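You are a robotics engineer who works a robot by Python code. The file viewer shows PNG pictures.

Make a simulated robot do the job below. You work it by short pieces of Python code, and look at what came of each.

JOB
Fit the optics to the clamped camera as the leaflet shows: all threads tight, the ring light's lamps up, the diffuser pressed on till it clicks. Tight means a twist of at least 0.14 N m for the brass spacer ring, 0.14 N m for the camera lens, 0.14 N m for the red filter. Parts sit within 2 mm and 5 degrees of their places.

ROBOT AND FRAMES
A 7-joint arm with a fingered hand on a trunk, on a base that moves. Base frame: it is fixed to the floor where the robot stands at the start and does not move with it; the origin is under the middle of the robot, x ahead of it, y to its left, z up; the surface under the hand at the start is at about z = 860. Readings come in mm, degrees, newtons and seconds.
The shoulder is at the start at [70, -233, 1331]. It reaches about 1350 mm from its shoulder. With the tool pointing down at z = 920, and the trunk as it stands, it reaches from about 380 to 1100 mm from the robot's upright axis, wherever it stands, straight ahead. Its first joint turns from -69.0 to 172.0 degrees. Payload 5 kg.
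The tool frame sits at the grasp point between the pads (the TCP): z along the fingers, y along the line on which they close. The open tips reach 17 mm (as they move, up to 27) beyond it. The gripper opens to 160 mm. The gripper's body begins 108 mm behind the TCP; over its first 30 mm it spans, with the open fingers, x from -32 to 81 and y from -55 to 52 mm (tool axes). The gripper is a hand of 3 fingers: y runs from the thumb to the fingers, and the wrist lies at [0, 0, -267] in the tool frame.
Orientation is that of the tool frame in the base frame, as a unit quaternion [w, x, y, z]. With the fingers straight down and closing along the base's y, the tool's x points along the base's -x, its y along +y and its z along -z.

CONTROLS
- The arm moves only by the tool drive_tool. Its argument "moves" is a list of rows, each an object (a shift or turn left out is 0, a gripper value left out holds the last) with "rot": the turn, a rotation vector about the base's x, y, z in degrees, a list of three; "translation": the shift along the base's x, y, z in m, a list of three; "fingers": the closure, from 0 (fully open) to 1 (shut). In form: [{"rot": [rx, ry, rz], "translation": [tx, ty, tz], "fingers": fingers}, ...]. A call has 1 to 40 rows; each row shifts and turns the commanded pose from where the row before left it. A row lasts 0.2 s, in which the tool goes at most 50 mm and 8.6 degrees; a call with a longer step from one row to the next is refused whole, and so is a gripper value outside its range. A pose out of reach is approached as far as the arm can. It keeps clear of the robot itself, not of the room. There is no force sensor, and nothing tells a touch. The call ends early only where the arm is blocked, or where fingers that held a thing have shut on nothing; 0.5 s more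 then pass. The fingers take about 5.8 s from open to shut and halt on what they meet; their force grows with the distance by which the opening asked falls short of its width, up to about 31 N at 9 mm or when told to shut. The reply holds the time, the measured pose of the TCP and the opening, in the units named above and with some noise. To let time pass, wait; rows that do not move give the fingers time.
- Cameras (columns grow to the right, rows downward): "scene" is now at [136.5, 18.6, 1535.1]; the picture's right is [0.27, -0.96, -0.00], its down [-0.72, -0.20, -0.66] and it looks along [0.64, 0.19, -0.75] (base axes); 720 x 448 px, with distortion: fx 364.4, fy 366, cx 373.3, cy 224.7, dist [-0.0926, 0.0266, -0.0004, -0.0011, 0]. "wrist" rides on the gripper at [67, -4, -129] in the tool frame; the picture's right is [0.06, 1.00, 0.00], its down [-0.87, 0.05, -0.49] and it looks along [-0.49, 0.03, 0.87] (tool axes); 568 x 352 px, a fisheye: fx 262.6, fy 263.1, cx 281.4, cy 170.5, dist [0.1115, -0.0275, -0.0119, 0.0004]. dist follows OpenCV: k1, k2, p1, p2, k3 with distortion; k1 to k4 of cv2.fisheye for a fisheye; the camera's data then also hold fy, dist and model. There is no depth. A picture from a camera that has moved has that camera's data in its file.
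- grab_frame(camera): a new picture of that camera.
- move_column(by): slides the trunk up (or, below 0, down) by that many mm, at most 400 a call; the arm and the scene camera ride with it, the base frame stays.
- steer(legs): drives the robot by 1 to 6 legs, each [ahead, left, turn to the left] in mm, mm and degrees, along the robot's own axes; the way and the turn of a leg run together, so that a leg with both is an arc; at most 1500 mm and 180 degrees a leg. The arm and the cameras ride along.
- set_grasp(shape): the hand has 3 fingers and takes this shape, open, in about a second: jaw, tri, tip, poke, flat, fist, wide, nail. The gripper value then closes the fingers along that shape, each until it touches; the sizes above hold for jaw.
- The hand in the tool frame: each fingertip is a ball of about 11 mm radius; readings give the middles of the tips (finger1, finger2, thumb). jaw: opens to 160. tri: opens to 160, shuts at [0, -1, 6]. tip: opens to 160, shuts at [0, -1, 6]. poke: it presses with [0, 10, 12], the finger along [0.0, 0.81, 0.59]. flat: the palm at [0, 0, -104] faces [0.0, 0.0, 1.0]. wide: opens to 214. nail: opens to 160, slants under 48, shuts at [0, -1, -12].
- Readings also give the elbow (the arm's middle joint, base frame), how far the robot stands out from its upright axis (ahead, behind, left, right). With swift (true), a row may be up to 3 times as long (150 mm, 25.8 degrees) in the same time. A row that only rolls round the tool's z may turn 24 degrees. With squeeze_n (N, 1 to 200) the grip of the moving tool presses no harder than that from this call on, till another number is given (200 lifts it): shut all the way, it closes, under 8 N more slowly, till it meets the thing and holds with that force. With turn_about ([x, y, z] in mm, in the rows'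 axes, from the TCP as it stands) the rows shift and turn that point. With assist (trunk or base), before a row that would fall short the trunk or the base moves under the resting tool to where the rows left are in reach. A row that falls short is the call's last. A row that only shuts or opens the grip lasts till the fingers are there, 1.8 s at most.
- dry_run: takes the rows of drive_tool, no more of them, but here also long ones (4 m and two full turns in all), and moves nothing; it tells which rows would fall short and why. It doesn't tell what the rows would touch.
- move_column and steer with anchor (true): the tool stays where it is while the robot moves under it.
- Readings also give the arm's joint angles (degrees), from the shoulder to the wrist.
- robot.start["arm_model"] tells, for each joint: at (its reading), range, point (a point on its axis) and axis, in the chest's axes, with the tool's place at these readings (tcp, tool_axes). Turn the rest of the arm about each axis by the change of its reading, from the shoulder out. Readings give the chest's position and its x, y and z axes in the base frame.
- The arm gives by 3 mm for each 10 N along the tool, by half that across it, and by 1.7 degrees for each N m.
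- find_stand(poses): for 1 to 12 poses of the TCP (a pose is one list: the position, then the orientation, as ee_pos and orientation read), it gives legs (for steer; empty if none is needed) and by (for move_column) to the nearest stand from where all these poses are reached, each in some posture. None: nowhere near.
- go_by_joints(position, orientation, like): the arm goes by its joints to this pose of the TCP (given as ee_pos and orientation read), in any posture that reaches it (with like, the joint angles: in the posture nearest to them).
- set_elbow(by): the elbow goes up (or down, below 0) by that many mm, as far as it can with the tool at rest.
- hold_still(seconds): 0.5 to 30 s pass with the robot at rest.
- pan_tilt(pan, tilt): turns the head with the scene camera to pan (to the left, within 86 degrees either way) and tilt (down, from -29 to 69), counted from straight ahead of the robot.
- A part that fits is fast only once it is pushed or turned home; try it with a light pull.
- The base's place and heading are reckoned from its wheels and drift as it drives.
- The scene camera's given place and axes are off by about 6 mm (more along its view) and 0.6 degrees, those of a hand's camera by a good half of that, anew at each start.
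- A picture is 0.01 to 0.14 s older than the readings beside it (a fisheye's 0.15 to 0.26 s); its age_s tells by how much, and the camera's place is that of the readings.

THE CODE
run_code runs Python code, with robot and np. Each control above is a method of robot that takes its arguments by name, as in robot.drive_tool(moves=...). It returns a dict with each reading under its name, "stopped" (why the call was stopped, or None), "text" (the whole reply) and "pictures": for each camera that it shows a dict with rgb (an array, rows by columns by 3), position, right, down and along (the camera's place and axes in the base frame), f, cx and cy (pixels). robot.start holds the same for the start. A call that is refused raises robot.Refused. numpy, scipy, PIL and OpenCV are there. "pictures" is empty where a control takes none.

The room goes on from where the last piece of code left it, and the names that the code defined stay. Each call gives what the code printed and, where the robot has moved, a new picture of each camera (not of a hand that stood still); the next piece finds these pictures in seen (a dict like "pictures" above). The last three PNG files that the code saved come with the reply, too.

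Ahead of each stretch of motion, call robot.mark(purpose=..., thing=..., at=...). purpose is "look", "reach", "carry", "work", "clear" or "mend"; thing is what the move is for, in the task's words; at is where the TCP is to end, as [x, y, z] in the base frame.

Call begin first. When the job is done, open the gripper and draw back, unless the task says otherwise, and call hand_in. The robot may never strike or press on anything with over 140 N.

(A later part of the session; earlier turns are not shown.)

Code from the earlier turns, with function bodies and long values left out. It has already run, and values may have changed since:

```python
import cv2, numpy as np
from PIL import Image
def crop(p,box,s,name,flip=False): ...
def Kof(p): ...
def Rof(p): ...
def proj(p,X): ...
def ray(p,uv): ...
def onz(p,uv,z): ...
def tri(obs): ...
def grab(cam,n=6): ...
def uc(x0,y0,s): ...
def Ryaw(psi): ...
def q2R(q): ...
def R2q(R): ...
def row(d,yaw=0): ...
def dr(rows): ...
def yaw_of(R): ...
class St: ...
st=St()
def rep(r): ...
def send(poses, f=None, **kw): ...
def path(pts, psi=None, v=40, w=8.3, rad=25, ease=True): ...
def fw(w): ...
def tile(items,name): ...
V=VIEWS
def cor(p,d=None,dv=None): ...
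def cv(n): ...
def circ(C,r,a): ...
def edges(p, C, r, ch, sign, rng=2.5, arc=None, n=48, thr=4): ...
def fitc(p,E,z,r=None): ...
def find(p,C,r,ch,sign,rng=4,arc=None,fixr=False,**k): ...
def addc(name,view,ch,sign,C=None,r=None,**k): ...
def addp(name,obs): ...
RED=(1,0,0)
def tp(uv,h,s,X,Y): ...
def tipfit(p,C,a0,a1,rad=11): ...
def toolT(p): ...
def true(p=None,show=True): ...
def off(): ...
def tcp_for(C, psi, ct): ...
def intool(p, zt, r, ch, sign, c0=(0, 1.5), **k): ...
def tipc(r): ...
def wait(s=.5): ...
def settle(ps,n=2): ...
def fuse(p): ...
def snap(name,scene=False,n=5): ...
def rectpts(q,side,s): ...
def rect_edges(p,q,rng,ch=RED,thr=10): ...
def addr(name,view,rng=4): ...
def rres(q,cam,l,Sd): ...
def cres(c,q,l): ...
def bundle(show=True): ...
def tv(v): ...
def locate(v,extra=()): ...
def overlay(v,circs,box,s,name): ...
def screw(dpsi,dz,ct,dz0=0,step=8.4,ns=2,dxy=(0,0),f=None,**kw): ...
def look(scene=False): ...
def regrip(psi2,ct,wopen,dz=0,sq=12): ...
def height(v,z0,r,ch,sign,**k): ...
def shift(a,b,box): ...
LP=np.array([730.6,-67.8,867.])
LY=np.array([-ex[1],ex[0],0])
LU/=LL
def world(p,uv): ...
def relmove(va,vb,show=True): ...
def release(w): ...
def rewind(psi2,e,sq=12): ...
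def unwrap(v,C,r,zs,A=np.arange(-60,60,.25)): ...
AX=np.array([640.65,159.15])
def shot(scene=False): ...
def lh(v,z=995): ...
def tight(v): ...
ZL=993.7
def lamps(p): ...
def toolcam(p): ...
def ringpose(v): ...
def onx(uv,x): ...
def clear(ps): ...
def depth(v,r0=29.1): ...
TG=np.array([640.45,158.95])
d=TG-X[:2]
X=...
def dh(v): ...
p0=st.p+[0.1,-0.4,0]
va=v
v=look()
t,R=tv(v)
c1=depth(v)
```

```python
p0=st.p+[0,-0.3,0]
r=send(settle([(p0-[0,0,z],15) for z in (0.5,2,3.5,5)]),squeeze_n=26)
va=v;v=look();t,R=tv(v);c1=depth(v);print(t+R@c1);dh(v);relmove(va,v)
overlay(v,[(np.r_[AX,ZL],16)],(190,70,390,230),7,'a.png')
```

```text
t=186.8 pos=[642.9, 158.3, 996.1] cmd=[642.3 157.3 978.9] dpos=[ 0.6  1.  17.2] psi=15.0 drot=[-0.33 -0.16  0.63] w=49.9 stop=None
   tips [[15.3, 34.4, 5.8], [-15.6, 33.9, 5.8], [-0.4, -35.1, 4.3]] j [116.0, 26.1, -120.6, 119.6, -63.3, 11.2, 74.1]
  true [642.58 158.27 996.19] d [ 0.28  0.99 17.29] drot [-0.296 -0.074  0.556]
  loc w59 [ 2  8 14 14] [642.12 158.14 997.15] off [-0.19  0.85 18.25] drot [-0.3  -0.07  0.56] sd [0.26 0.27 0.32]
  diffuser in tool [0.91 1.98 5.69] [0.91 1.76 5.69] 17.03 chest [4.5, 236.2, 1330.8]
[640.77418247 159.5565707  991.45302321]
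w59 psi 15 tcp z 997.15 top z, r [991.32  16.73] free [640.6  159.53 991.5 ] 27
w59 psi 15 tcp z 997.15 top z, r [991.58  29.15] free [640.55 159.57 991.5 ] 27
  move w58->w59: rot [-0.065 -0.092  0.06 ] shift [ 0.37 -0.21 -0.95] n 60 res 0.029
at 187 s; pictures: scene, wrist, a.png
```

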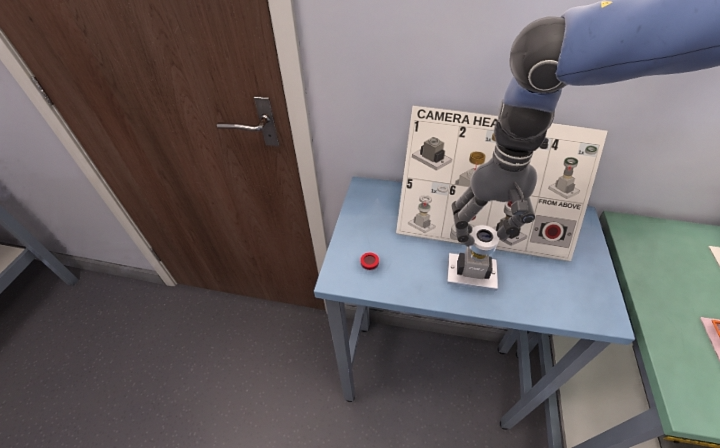

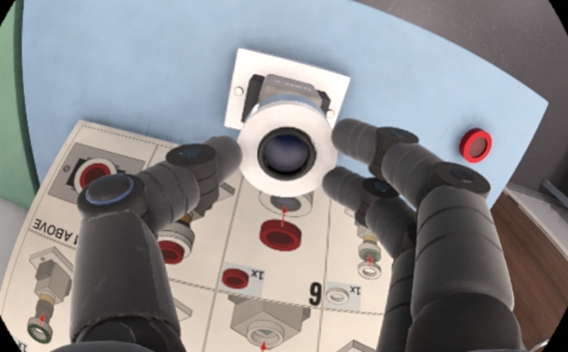

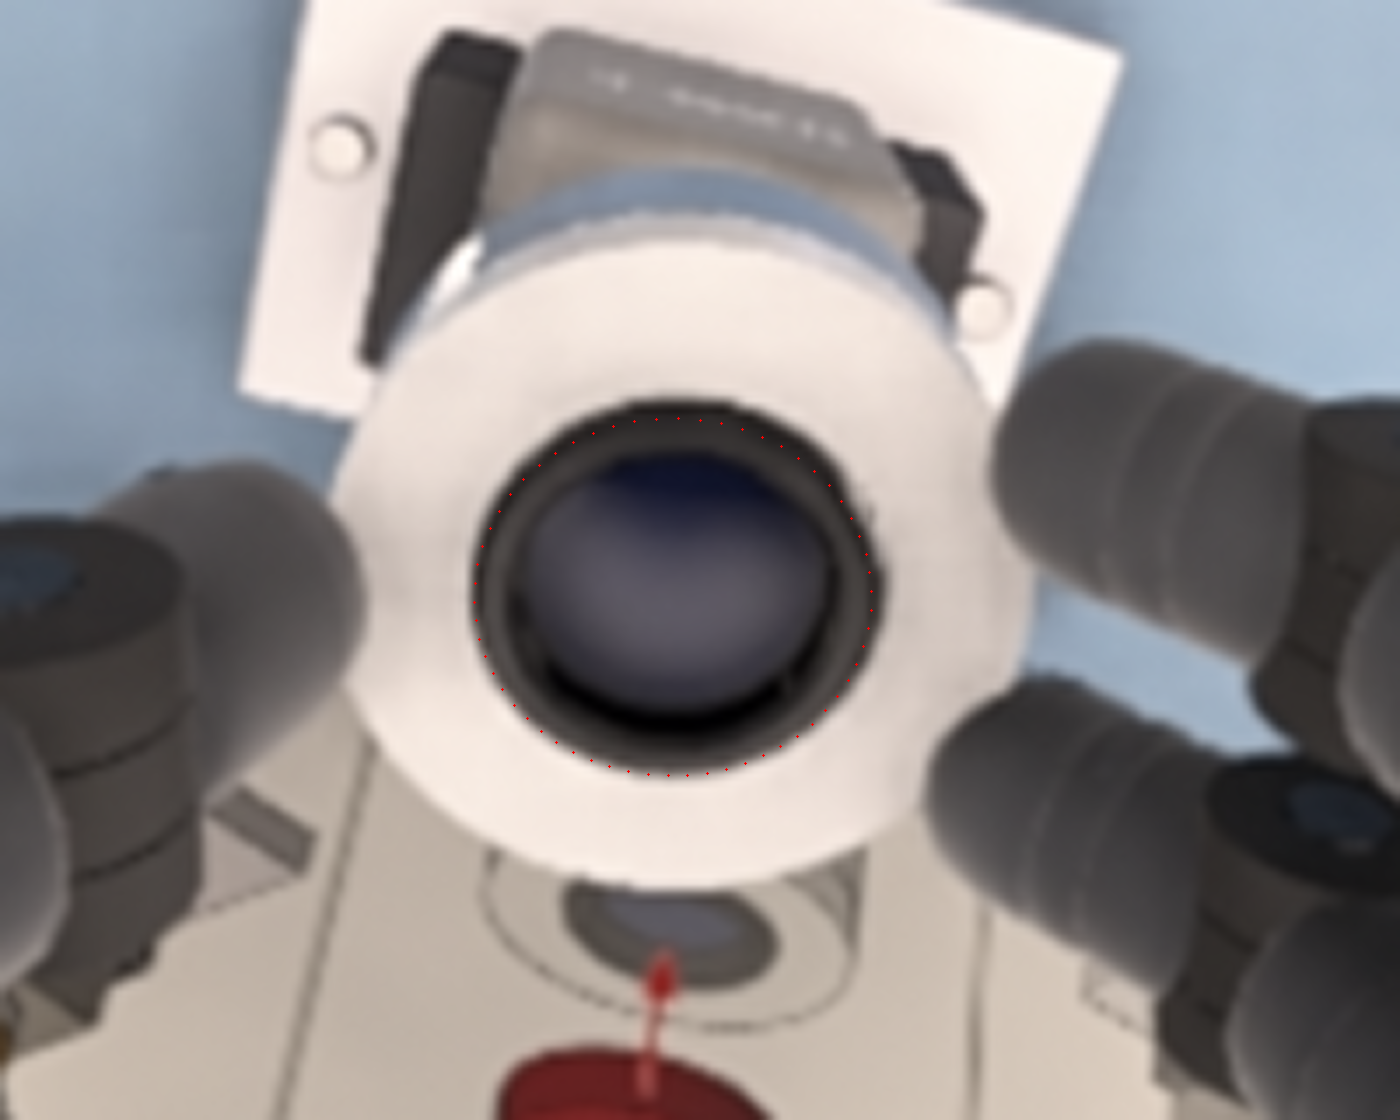

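```python
p0=st.p.copy()
r=send(settle([(p0-[0,0,z],15) for z in (3,5,7,8.5,9.5)]))
va=v;v=look();t,R=tv(v);c1=depth(v);print(t+R@c1);dh(v);relmove(va,v)
print(r['text'])
overlay(v,[(np.r_[AX,ZL],16)],(190,70,390,230),7,'a.png')
```

```text
t=188.3 pos=[642.6, 157.2, 994.1] cmd=[642.3 157.3 969.4] dpos=[ 0.3 -0.1 24.7] psi=15.0 drot=[-0.42 -0.29  0.63] w=52.2 stop=None
   tips [[15.3, 35.5, 5.6], [-15.4, 34.3, 5.4], [0.9, -34.8, 3.2]] j [116.0, 25.9, -121.1, 119.4, -62.8, 10.9, 74.0]
  true [642.16 157.52 994.08] d [-0.15  0.23 24.68] drot [-0.4   -0.19   0.574]
  loc w60 [ 2  8 14 14] [642.45 158.35 994.9 ] off [ 0.14  1.07 25.5 ] drot [-0.37 -0.2   0.59] sd [0.29 0.3  0.3 ]
  diffuser in tool [1.3  1.91 3.38] [1.21 1.77 3.38] 17.04 chest [2.2, 235.5, 1330.8]
[640.81794998 159.71391304 991.50260362]
w60 psi 15 tcp z 994.9 top z, r [992.41  17.07] free [640.62 159.74 991.5 ] 27
w60 psi 15 tcp z 994.9 top z, r [991.87  29.09] free [640.65 159.64 991.5 ] 28
  move w59->w60: rot [-0.035 -0.167  0.07 ] shift [ 0.28  0.13 -2.4 ] n 54 res 0.037
time_s: 188.3
ee_pos: [642.6, 157.2, 994.1]
orientation: [0.002, -0.136, 0.991, -0.004]
gripper_width: 52.2
shape: jaw
fingertips: [[15.3, 35.5, 5.6], [-15.4, 34.3, 5.4], [0.9, -34.8, 3.2]]
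joint angles: [116.0, 25.9, -121.1, 119.4, -62.8, 10.9, 74.0]
elbow: [543.2, -211.4, 1541.8]
joints allow a turn about the tool's z of: [100.0, -250.0]
trunk travel left (down, up): [-722.0, 218.0]
robot x, y, heading: [-2.4, 237.4, -0.2]
stands out: [687.0, 280.0, 280.0, 546.0]
chest position: [2.2, 235.5, 1330.8]
chest axes: [[1.0, -0.0029, -0.0017], [0.0029, 1.0, 0.003], [0.0017, -0.003, 1.0]]
head pan, tilt: [15.9, 48.1]
at 188 s; pictures: scene, wrist, a.png
```

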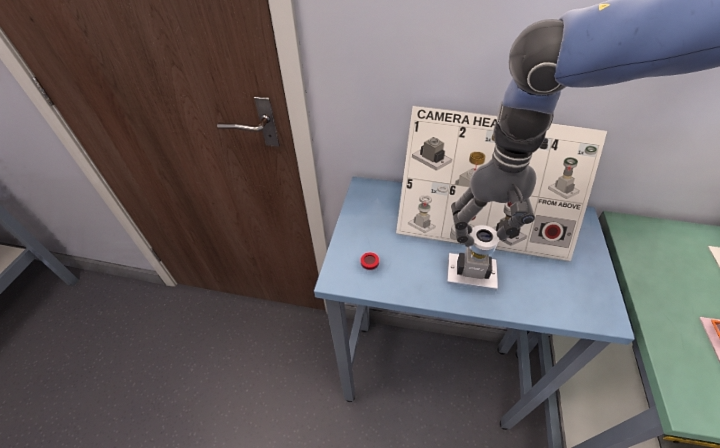

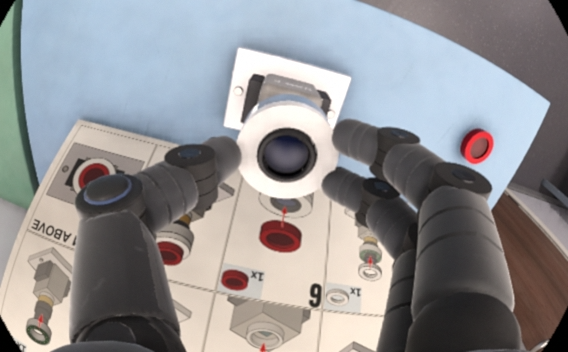

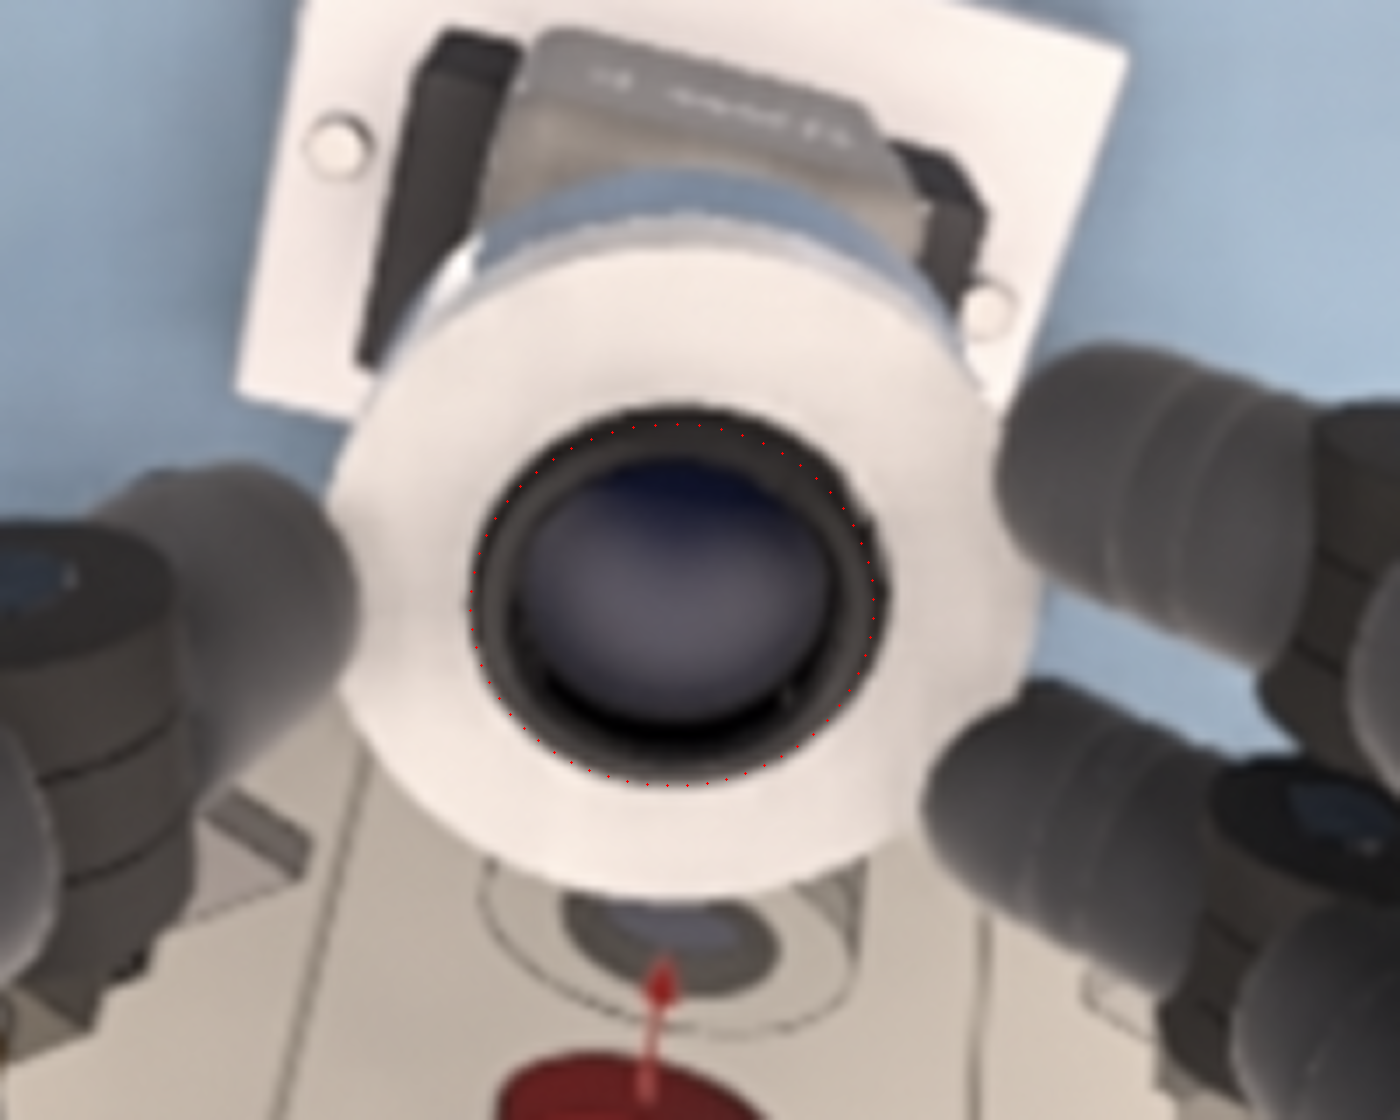

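```python
p0=st.p.copy()
r=send(settle([(p0+[0,0,z],15) for z in (1.5,3,4.5)]))
va=v;v=look(True);t,R=tv(v);c1=depth(v);print(t+R@c1);dh(v);relmove(va,v)
print(r['chest axes'])
overlay(v,[(np.r_[AX,ZL],16),(np.r_[AX,965.6],29)],(190,70,390,230),7,'a.png')
```

```text
t=189.4 pos=[643.4, 157.8, 994.6] cmd=[642.3 157.3 973.9] dpos=[ 1.1  0.5 20.7] psi=15.0 drot=[-0.55 -0.19  0.74] w=52.2 stop=None
   tips [[14.5, 34.8, 5.8], [-15.4, 34.3, 5.4], [0.9, -34.8, 3.2]] j [116.0, 25.8, -121.0, 119.4, -63.0, 11.1, 74.0]
  true [643.1  158.2  995.21] d [ 0.8   0.92 21.31] drot [-0.504 -0.184  0.58 ]
  loc w61 [ 2  8 14 14] [642.52 158.56 995.54] off [ 0.21  1.27 21.64] drot [-0.49 -0.16  0.6 ] sd [0.28 0.27 0.3 ]
  diffuser in tool [1.23 1.77 4.14] [1.28 1.58 4.14] 17.07 chest [2.6, 235.5, 1330.7]
[640.8724863  159.69833427 991.38360651]
w61 psi 15 tcp z 995.54 top z, r [992.16  17.  ] free [640.64 159.71 991.5 ] 27
w61 psi 15 tcp z 995.54 top z, r [991.91  29.14] free [640.64 159.7  991.5 ] 28
  move w60->w61: rot [-0.126  0.082  0.018] shift [0.14 0.22 0.57] n 59 res 0.022
[[1.0, -0.0028, -0.0021], [0.0028, 1.0, 0.003], [0.002, -0.003, 1.0]]
at 189 s; pictures: scene, wrist, a.png
```

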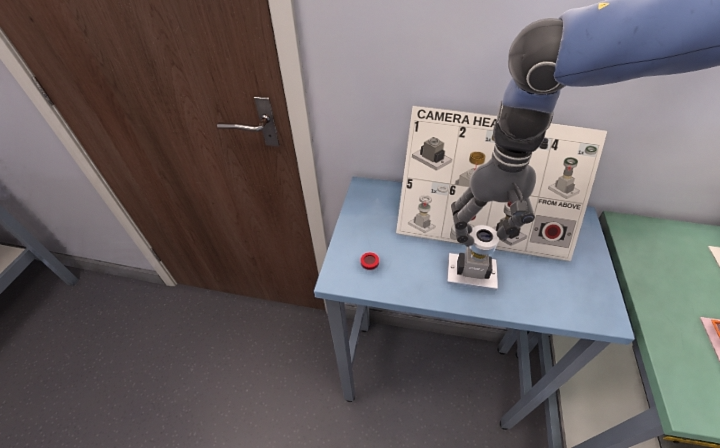

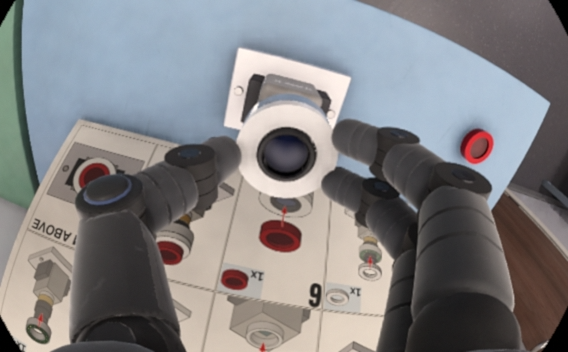

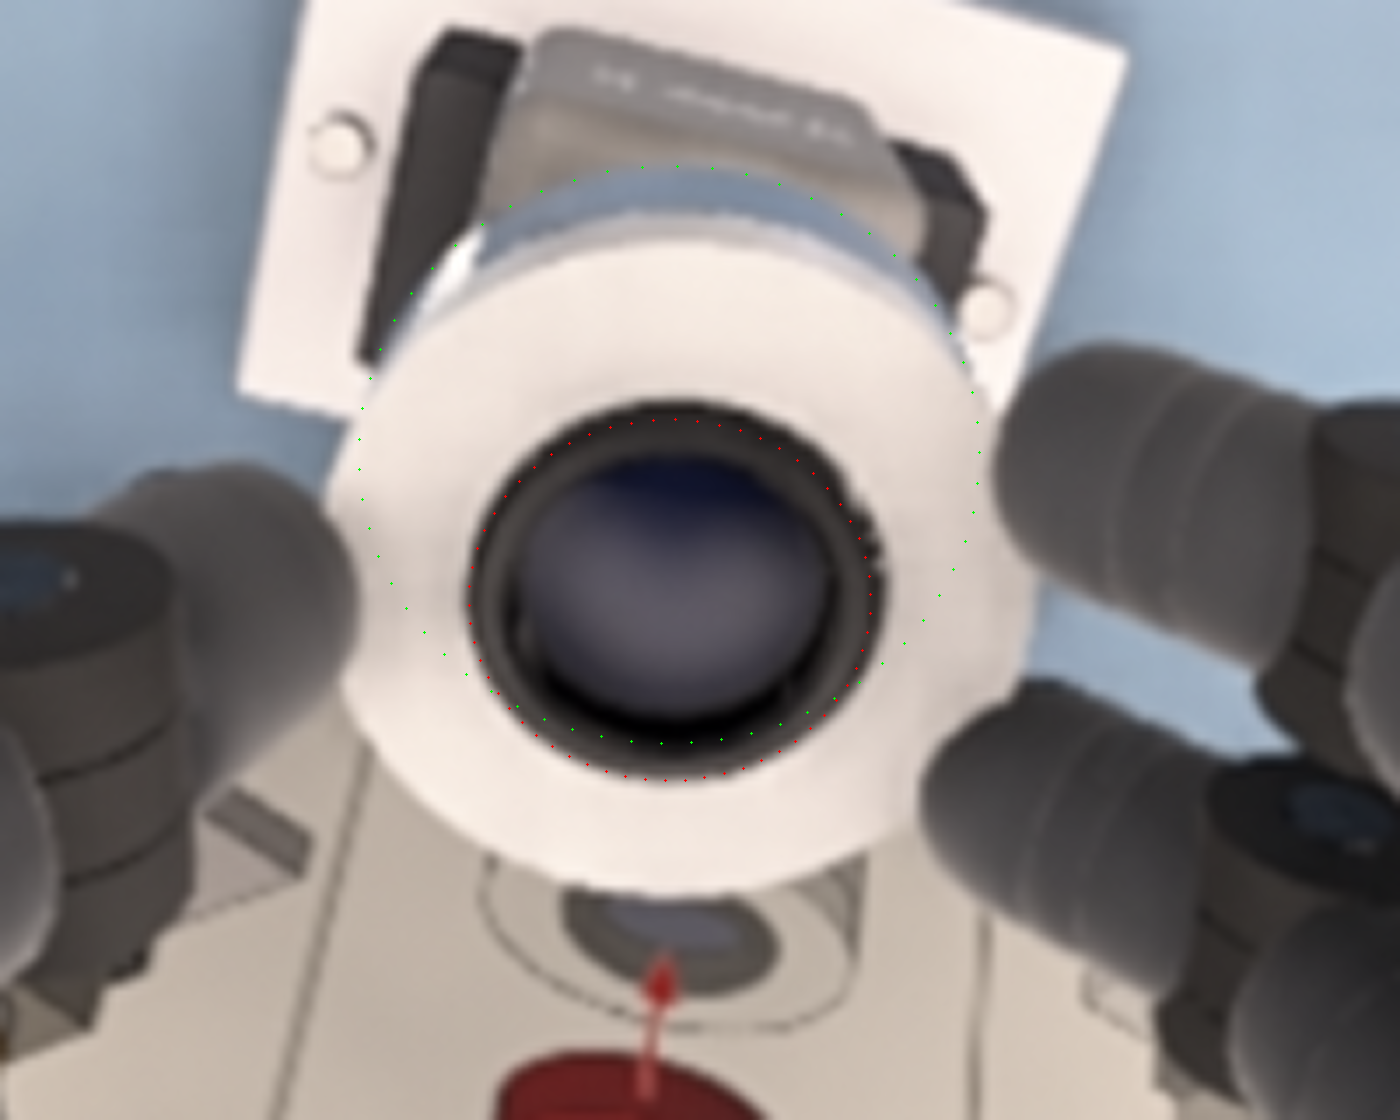

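```python
p0=st.p.copy()
r=send(settle([(p0+[0,0,z],15) for z in (3,7,10,12,13.5,14.5)]))
va=v;v=look(True);t,R=tv(v);c1=depth(v);print(t+R@c1);dh(v);relmove(va,v)
print(r['chest axes'])
overlay(v,[(np.r_[AX,ZL],16),(np.r_[AX,965.6],29)],(190,70,390,230),7,'a.png')
tile([(V[w],(485,245),26,14) for w in('w61_s',v+'_s')],'b.png')
```

```text
t=191.1 pos=[642.1, 157.0, 999.5] cmd=[642.3 157.3 988.4] dpos=[-0.2 -0.3 11.1] psi=15.0 drot=[-0.34 -0.04  0.63] w=49.3 stop=None
   tips [[14.9, 35.3, 5.8], [-13.9, 34.2, 5.7], [0.3, -34.8, 4.0]] j [116.3, 26.2, -120.6, 120.0, -63.2, 11.2, 74.4]
  true [641.81 157.74 998.98] d [-0.5   0.45 10.58] drot [-0.336 -0.085  0.485]
  loc w62 [ 2  8 14 14] [641.36 157.89 999.27] off [-0.94  0.6  10.87] drot [-0.33 -0.07  0.5 ] sd [0.27 0.28 0.3 ]
  diffuser in tool [0.16 1.9  7.63] [0.46 1.6  7.63] 17.15 chest [6.3, 236.4, 1329.9]
[640.50115042 159.26417372 991.62930231]
w62 psi 15 tcp z 999.27 top z, r [990.2   16.94] free [640.09 159.09 991.5 ] 27
w62 psi 15 tcp z 999.27 top z, r [991.14  29.61] free [640.4  159.29 991.5 ] 26
  move w61->w62: rot [ 0.126  0.052 -0.091] shift [-1.24 -0.63  3.89] n 59 res 0.045
[[1.0, -0.0028, -0.0045], [0.0028, 1.0, 0.0029], [0.0045, -0.0029, 1.0]]
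at 191 s; pictures: scene, wrist, a.png, b.png
```

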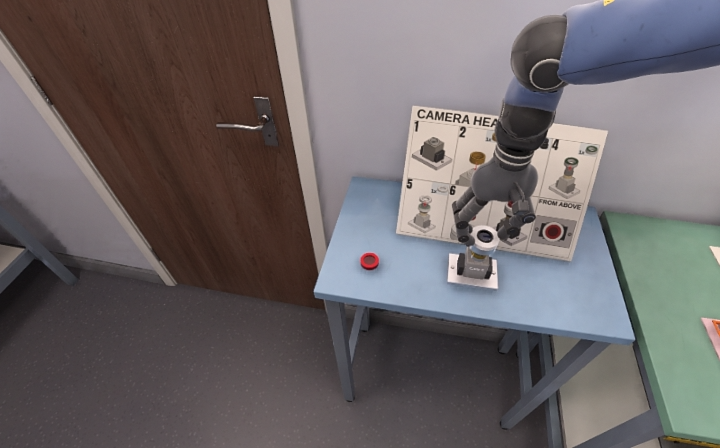

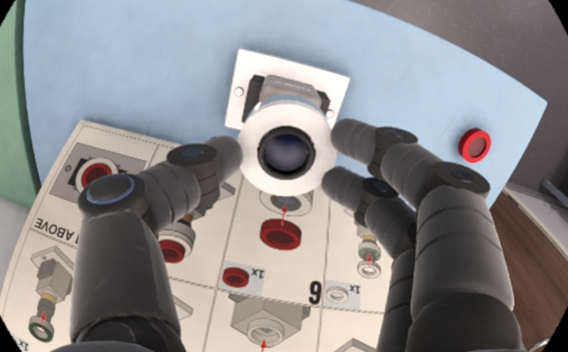

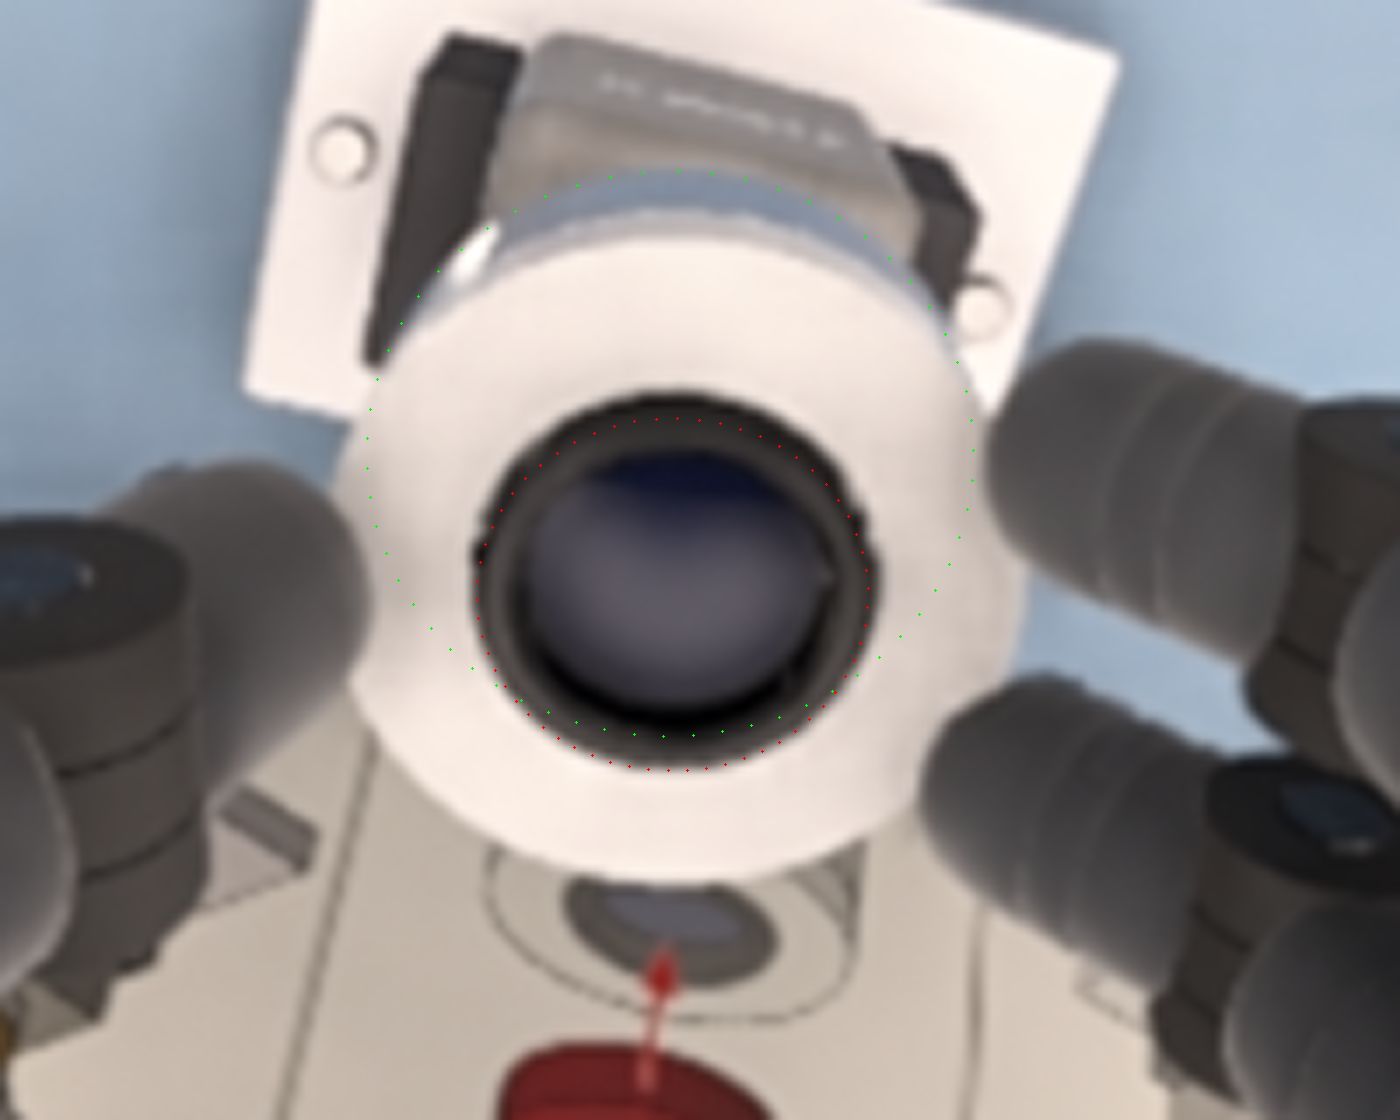

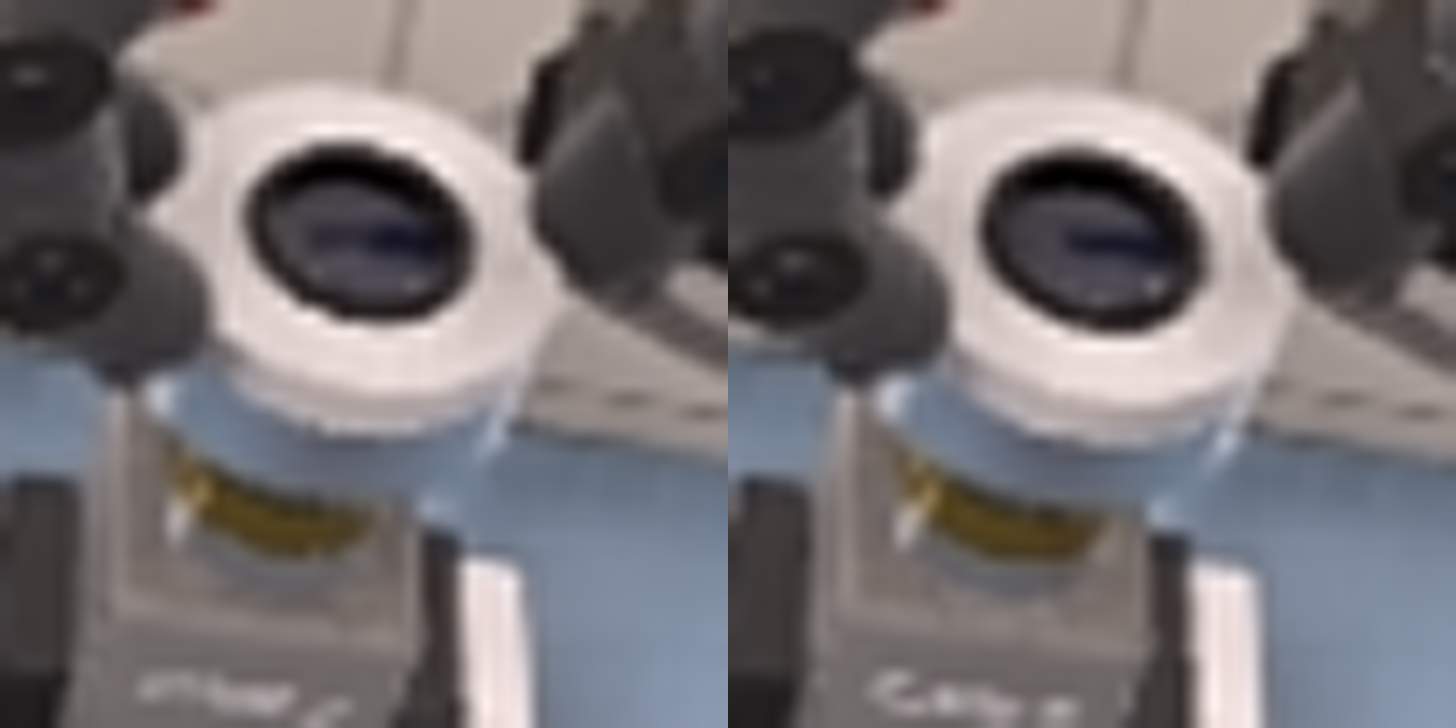

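```python
p0=st.p.copy()
r=send(settle([(p0+[0,0,z],15) for z in (1.2,2.4,3.5)]))
va=v;v=look(True);t,R=tv(v);c1=depth(v);print(t+R@c1);dh(v);relmove(va,v)
print(r['chest axes'])
overlay(v,[(np.r_[AX,ZL],16),(np.r_[AX,965.6],29)],(190,70,390,230),7,'a.png')
tile([(V[w],(485,245),26,14) for w in('w62_s',v+'_s')],'b.png')
```

```text
t=192.4 pos=[641.4, 158.0, 999.9] cmd=[642.3 157.3 991.9] dpos=[-0.9  0.7  8. ] psi=15.0 drot=[-0.36  0.07  0.51] w=48.6 stop=None
   tips [[15.1, 35.7, 5.5], [-15.3, 34.6, 6.1], [-0.1, -35.3, 4.0]] j [116.4, 26.3, -120.5, 120.0, -63.4, 11.4, 74.4]
  true [ 641.11  158.39 1000.9 ] d [-1.19  1.1   9.  ] drot [-0.283 -0.104  0.565]
  loc w63 [ 2  8 14 14] [ 641.1   157.85 1001.29] off [-1.21  0.56  9.39] drot [-0.3  -0.1   0.55] sd [0.28 0.28 0.31]
  diffuser in tool [0.83 1.47 8.13] [1.03 1.21 8.13] 17.0 chest [6.4, 236.3, 1329.9]
[639.7973844  158.70338175 993.15189069]
w63 psi 15 tcp z 1001.29 top z, r [990.43  17.13] free [640.33 158.7  991.5 ] 27
w63 psi 15 tcp z 1001.29 top z, r [991.01  29.9 ] free [640.41 159.11 991.5 ] 29
  move w62->w63: rot [ 0.022  0.087 -0.038] shift [ 0.02 -0.01  1.94] n 56 res 0.034
[[1.0, -0.0028, -0.0046], [0.0028, 1.0, 0.003], [0.0046, -0.003, 1.0]]
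at 192 s; pictures: scene, wrist, a.png, b.png
```

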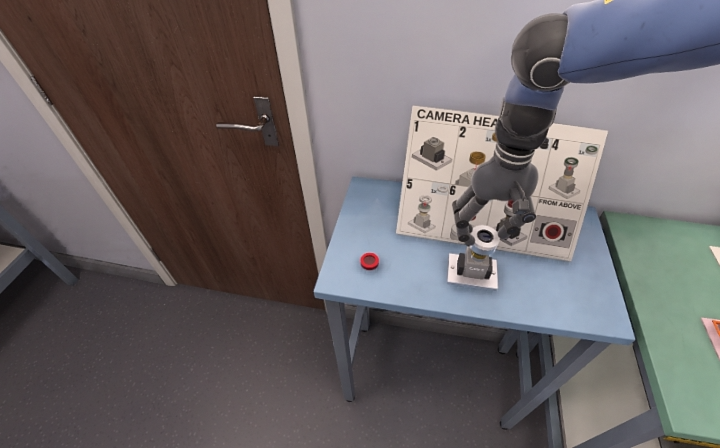

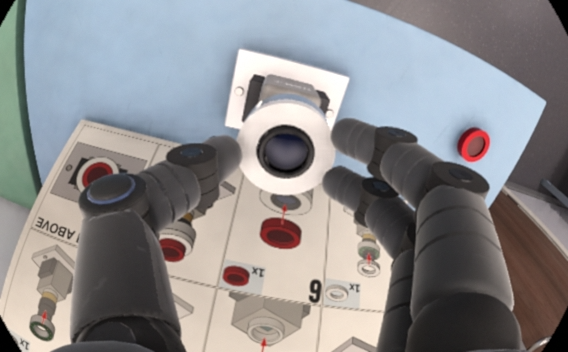

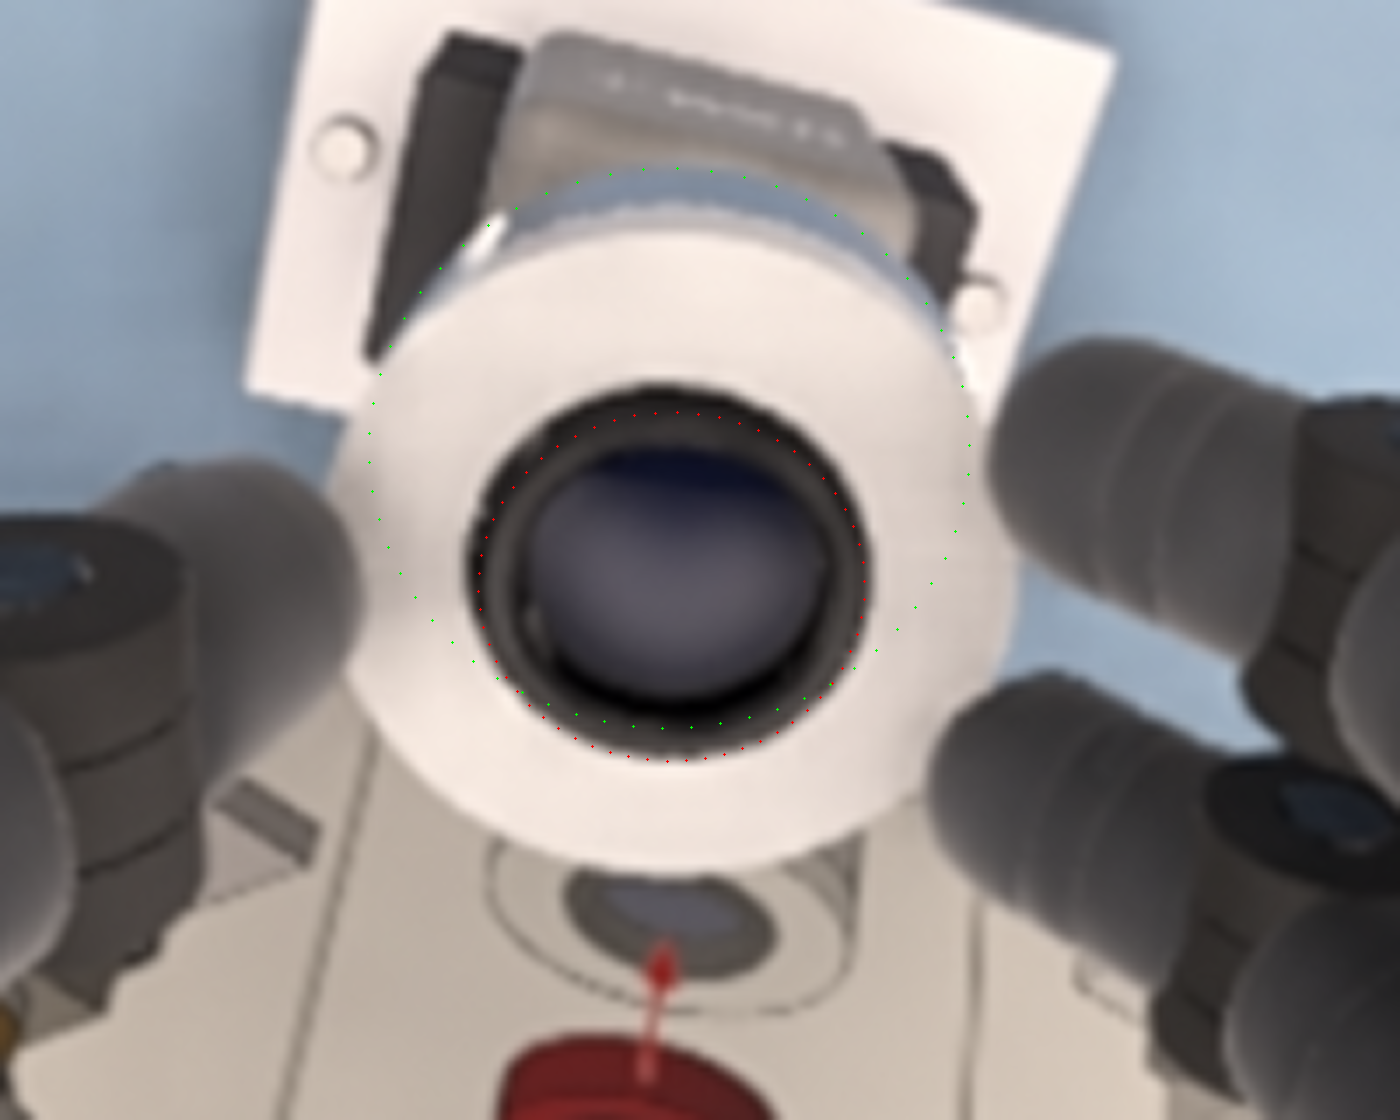

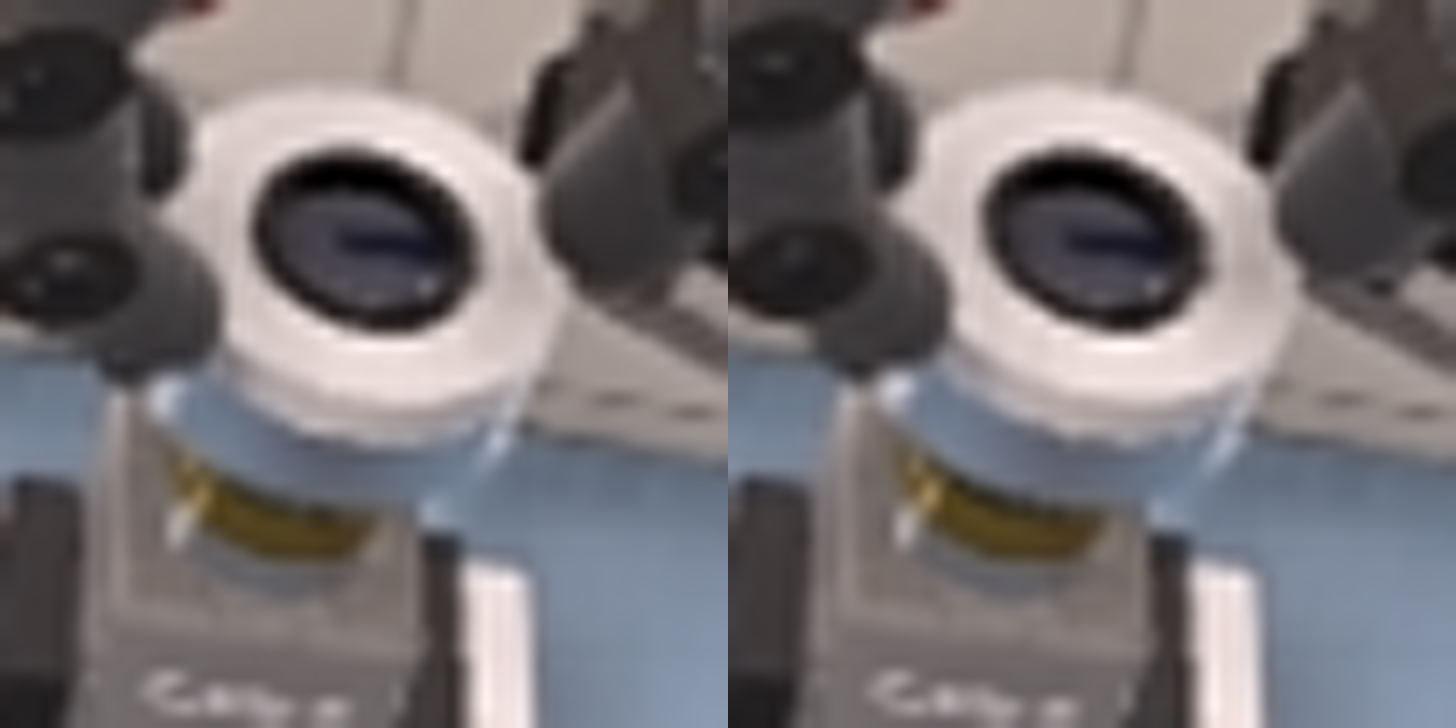

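```python
p0=st.p.copy()
r=send(settle([(p0+[0.2,0,z],15) for z in (1.5,3)]))
va=v;v=look(True);t,R=tv(v);c1=depth(v);print(t+R@c1);dh(v);relmove(va,v)
print(r['chest axes'])
overlay(v,[(np.r_[AX,ZL],16),(np.r_[AX,965.6],29)],(190,70,390,230),7,'a.png')
tile([(V[w],(485,245),26,14) for w in('w62_s',v+'_s')],'b.png')
```

```text
t=193.7 pos=[641.1, 158.0, 1003.9] cmd=[642.5 157.3 994.9] dpos=[-1.4  0.7  9. ] psi=15.0 drot=[-0.13  0.1   0.51] w=38.0 stop=None
   tips [[14.8, 29.6, 6.4], [-15.7, 30.0, 6.3], [0.2, -26.2, 2.9]] j [116.7, 26.5, -120.3, 120.1, -63.5, 11.8, 74.3]
  true [ 640.8   157.64 1004.12] d [-1.71  0.35  9.22] drot [-0.17  -0.006  0.601]
  loc w64 [ 2  8 14 14] [ 640.85  157.63 1005.31] off [-1.66  0.34 10.41] drot [-0.16 -0.02  0.58] sd [0.27 0.3  0.34]
  diffuser in tool [ 0.49  1.61 -0.76] [ 2.97  0.99 -0.76] 14.56 chest [6.1, 236.5, 1329.9]
[ 637.722771    157.78358663 1006.06839088]
w64 psi 15 tcp z 1005.31 top z, r [990.79  16.85] free [640.44 158.81 991.5 ] 27
w64 psi 15 tcp z 1005.31 top z, r [988.99  30.73] free [639.61 158.61 991.5 ] 26
  move w63->w64: rot [ 0.093  0.029 -0.006] shift [-0.49 -0.17  4.53] n 61 res 0.047
[[1.0, -0.0028, -0.0043], [0.0028, 1.0, 0.0028], [0.0043, -0.0028, 1.0]]
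at 194 s; pictures: scene, wrist, a.png, b.png
```

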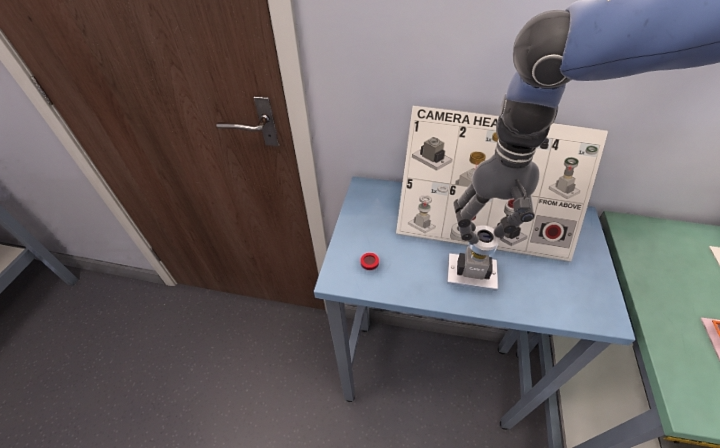

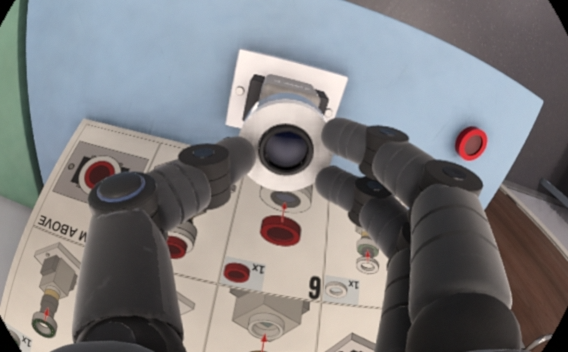

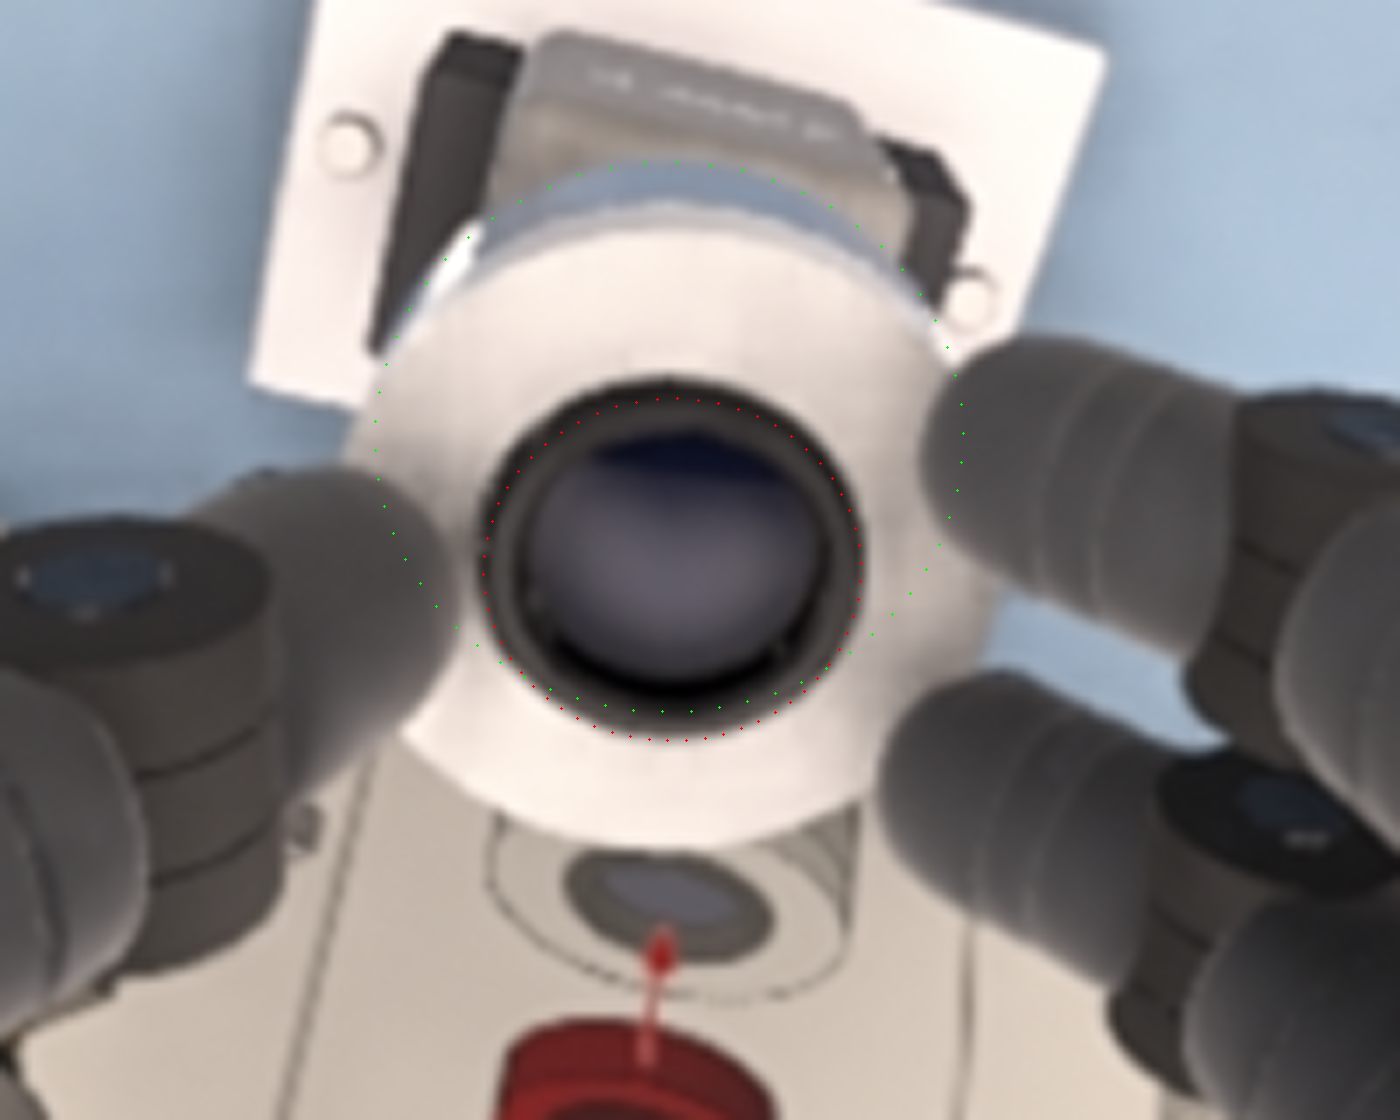

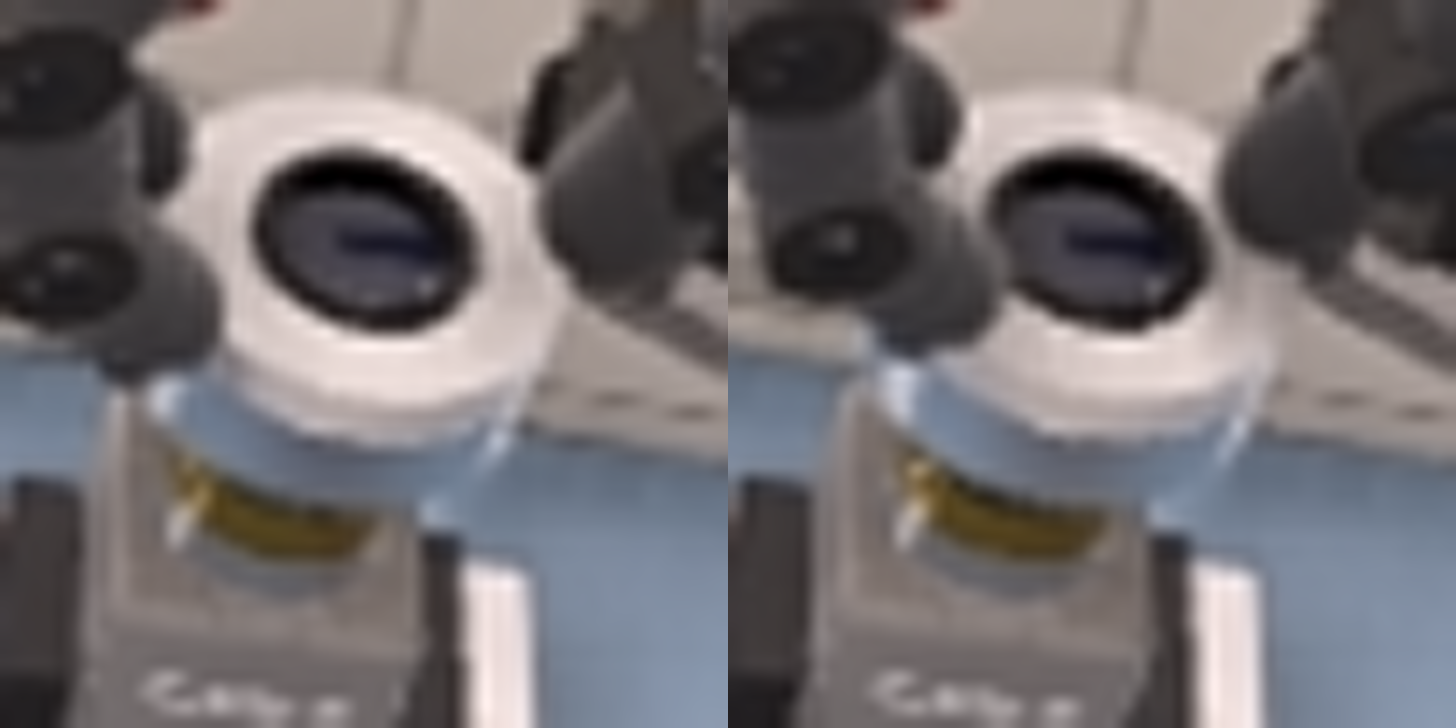

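```python
t,R=tv(v);o=t-st.p
g=np.r_[tcp_for((640.45,159.1),15,(0.4,2.0)),995.3]-o
r=send([(st.p,15,fw(64))]+path([g],v=5)+[(g,15,1.0),(g,15),(g,15)],squeeze_n=9)
v=look(True);t,R=tv(v);dh(v)
c1,_,_=intool(V[v],t[2]-991.5,29.1,RED,-1,arc=[(50,310)]);print(r['chest axes'])
overlay(v,[(np.r_[AX,ZL],16),(np.r_[AX,965.6],29)],(190,70,390,230),7,'a.png')
def rectify(v,y0,y1,u0,u1,s):
    Y,U_=np.meshgrid(np.arange(y1,y0,-1/s),np.arange(u1,u0,-1/s));X=LP+Y.reshape(-1,1)*LY+U_.reshape(-1,1)*LU
    u=proj(cv(v),X).reshape(Y.shape+(2,)).astype(np.float32);return cv2.remap(V[v]['rgb'].astype(np.float32),u[...,0],u[...,1],cv2.INTER_CUBIC)
Image.fromarray(np.clip(rectify('w27',100,320,0,140,7),0,255).astype(np.uint8)).save('b.png')
```

```text
t=197.2 pos=[642.2, 156.3, 994.0] cmd=[643.  156.9 984.9] dpos=[-0.8 -0.6  9.1] psi=15.0 drot=[-0.13  0.1   0.51] w=50.1 stop=None
   tips [[15.4, 37.1, 6.2], [-14.8, 35.4, 5.5], [0.5, -36.1, 5.4]] j [116.2, 26.2, -121.1, 119.9, -62.7, 11.0, 74.2]
  true [642.   156.59 994.39] d [-1.02 -0.33  9.51] drot [-0.177  0.136  0.537]
  loc w65 [ 2  8 14 14] [642.31 156.66 994.27] off [-0.71 -0.27  9.38] drot [-0.17  0.13  0.52] sd [0.26 0.27 0.29]
w65 psi 15 tcp z 994.27 top z, r [991.98  16.89] free [641.09 158.97 991.5 ] 27
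w65 psi 15 tcp z 994.27 top z, r [992.21  29.17] free [641.11 158.9  991.5 ] 29
  in tool [0.48 2.51 2.77] r 29.34 29 0.07
[[1.0, -0.0028, -0.0045], [0.0028, 1.0, 0.0029], [0.0045, -0.0029, 1.0]]
at 197 s; pictures: scene, wrist, a.png, b.png
```

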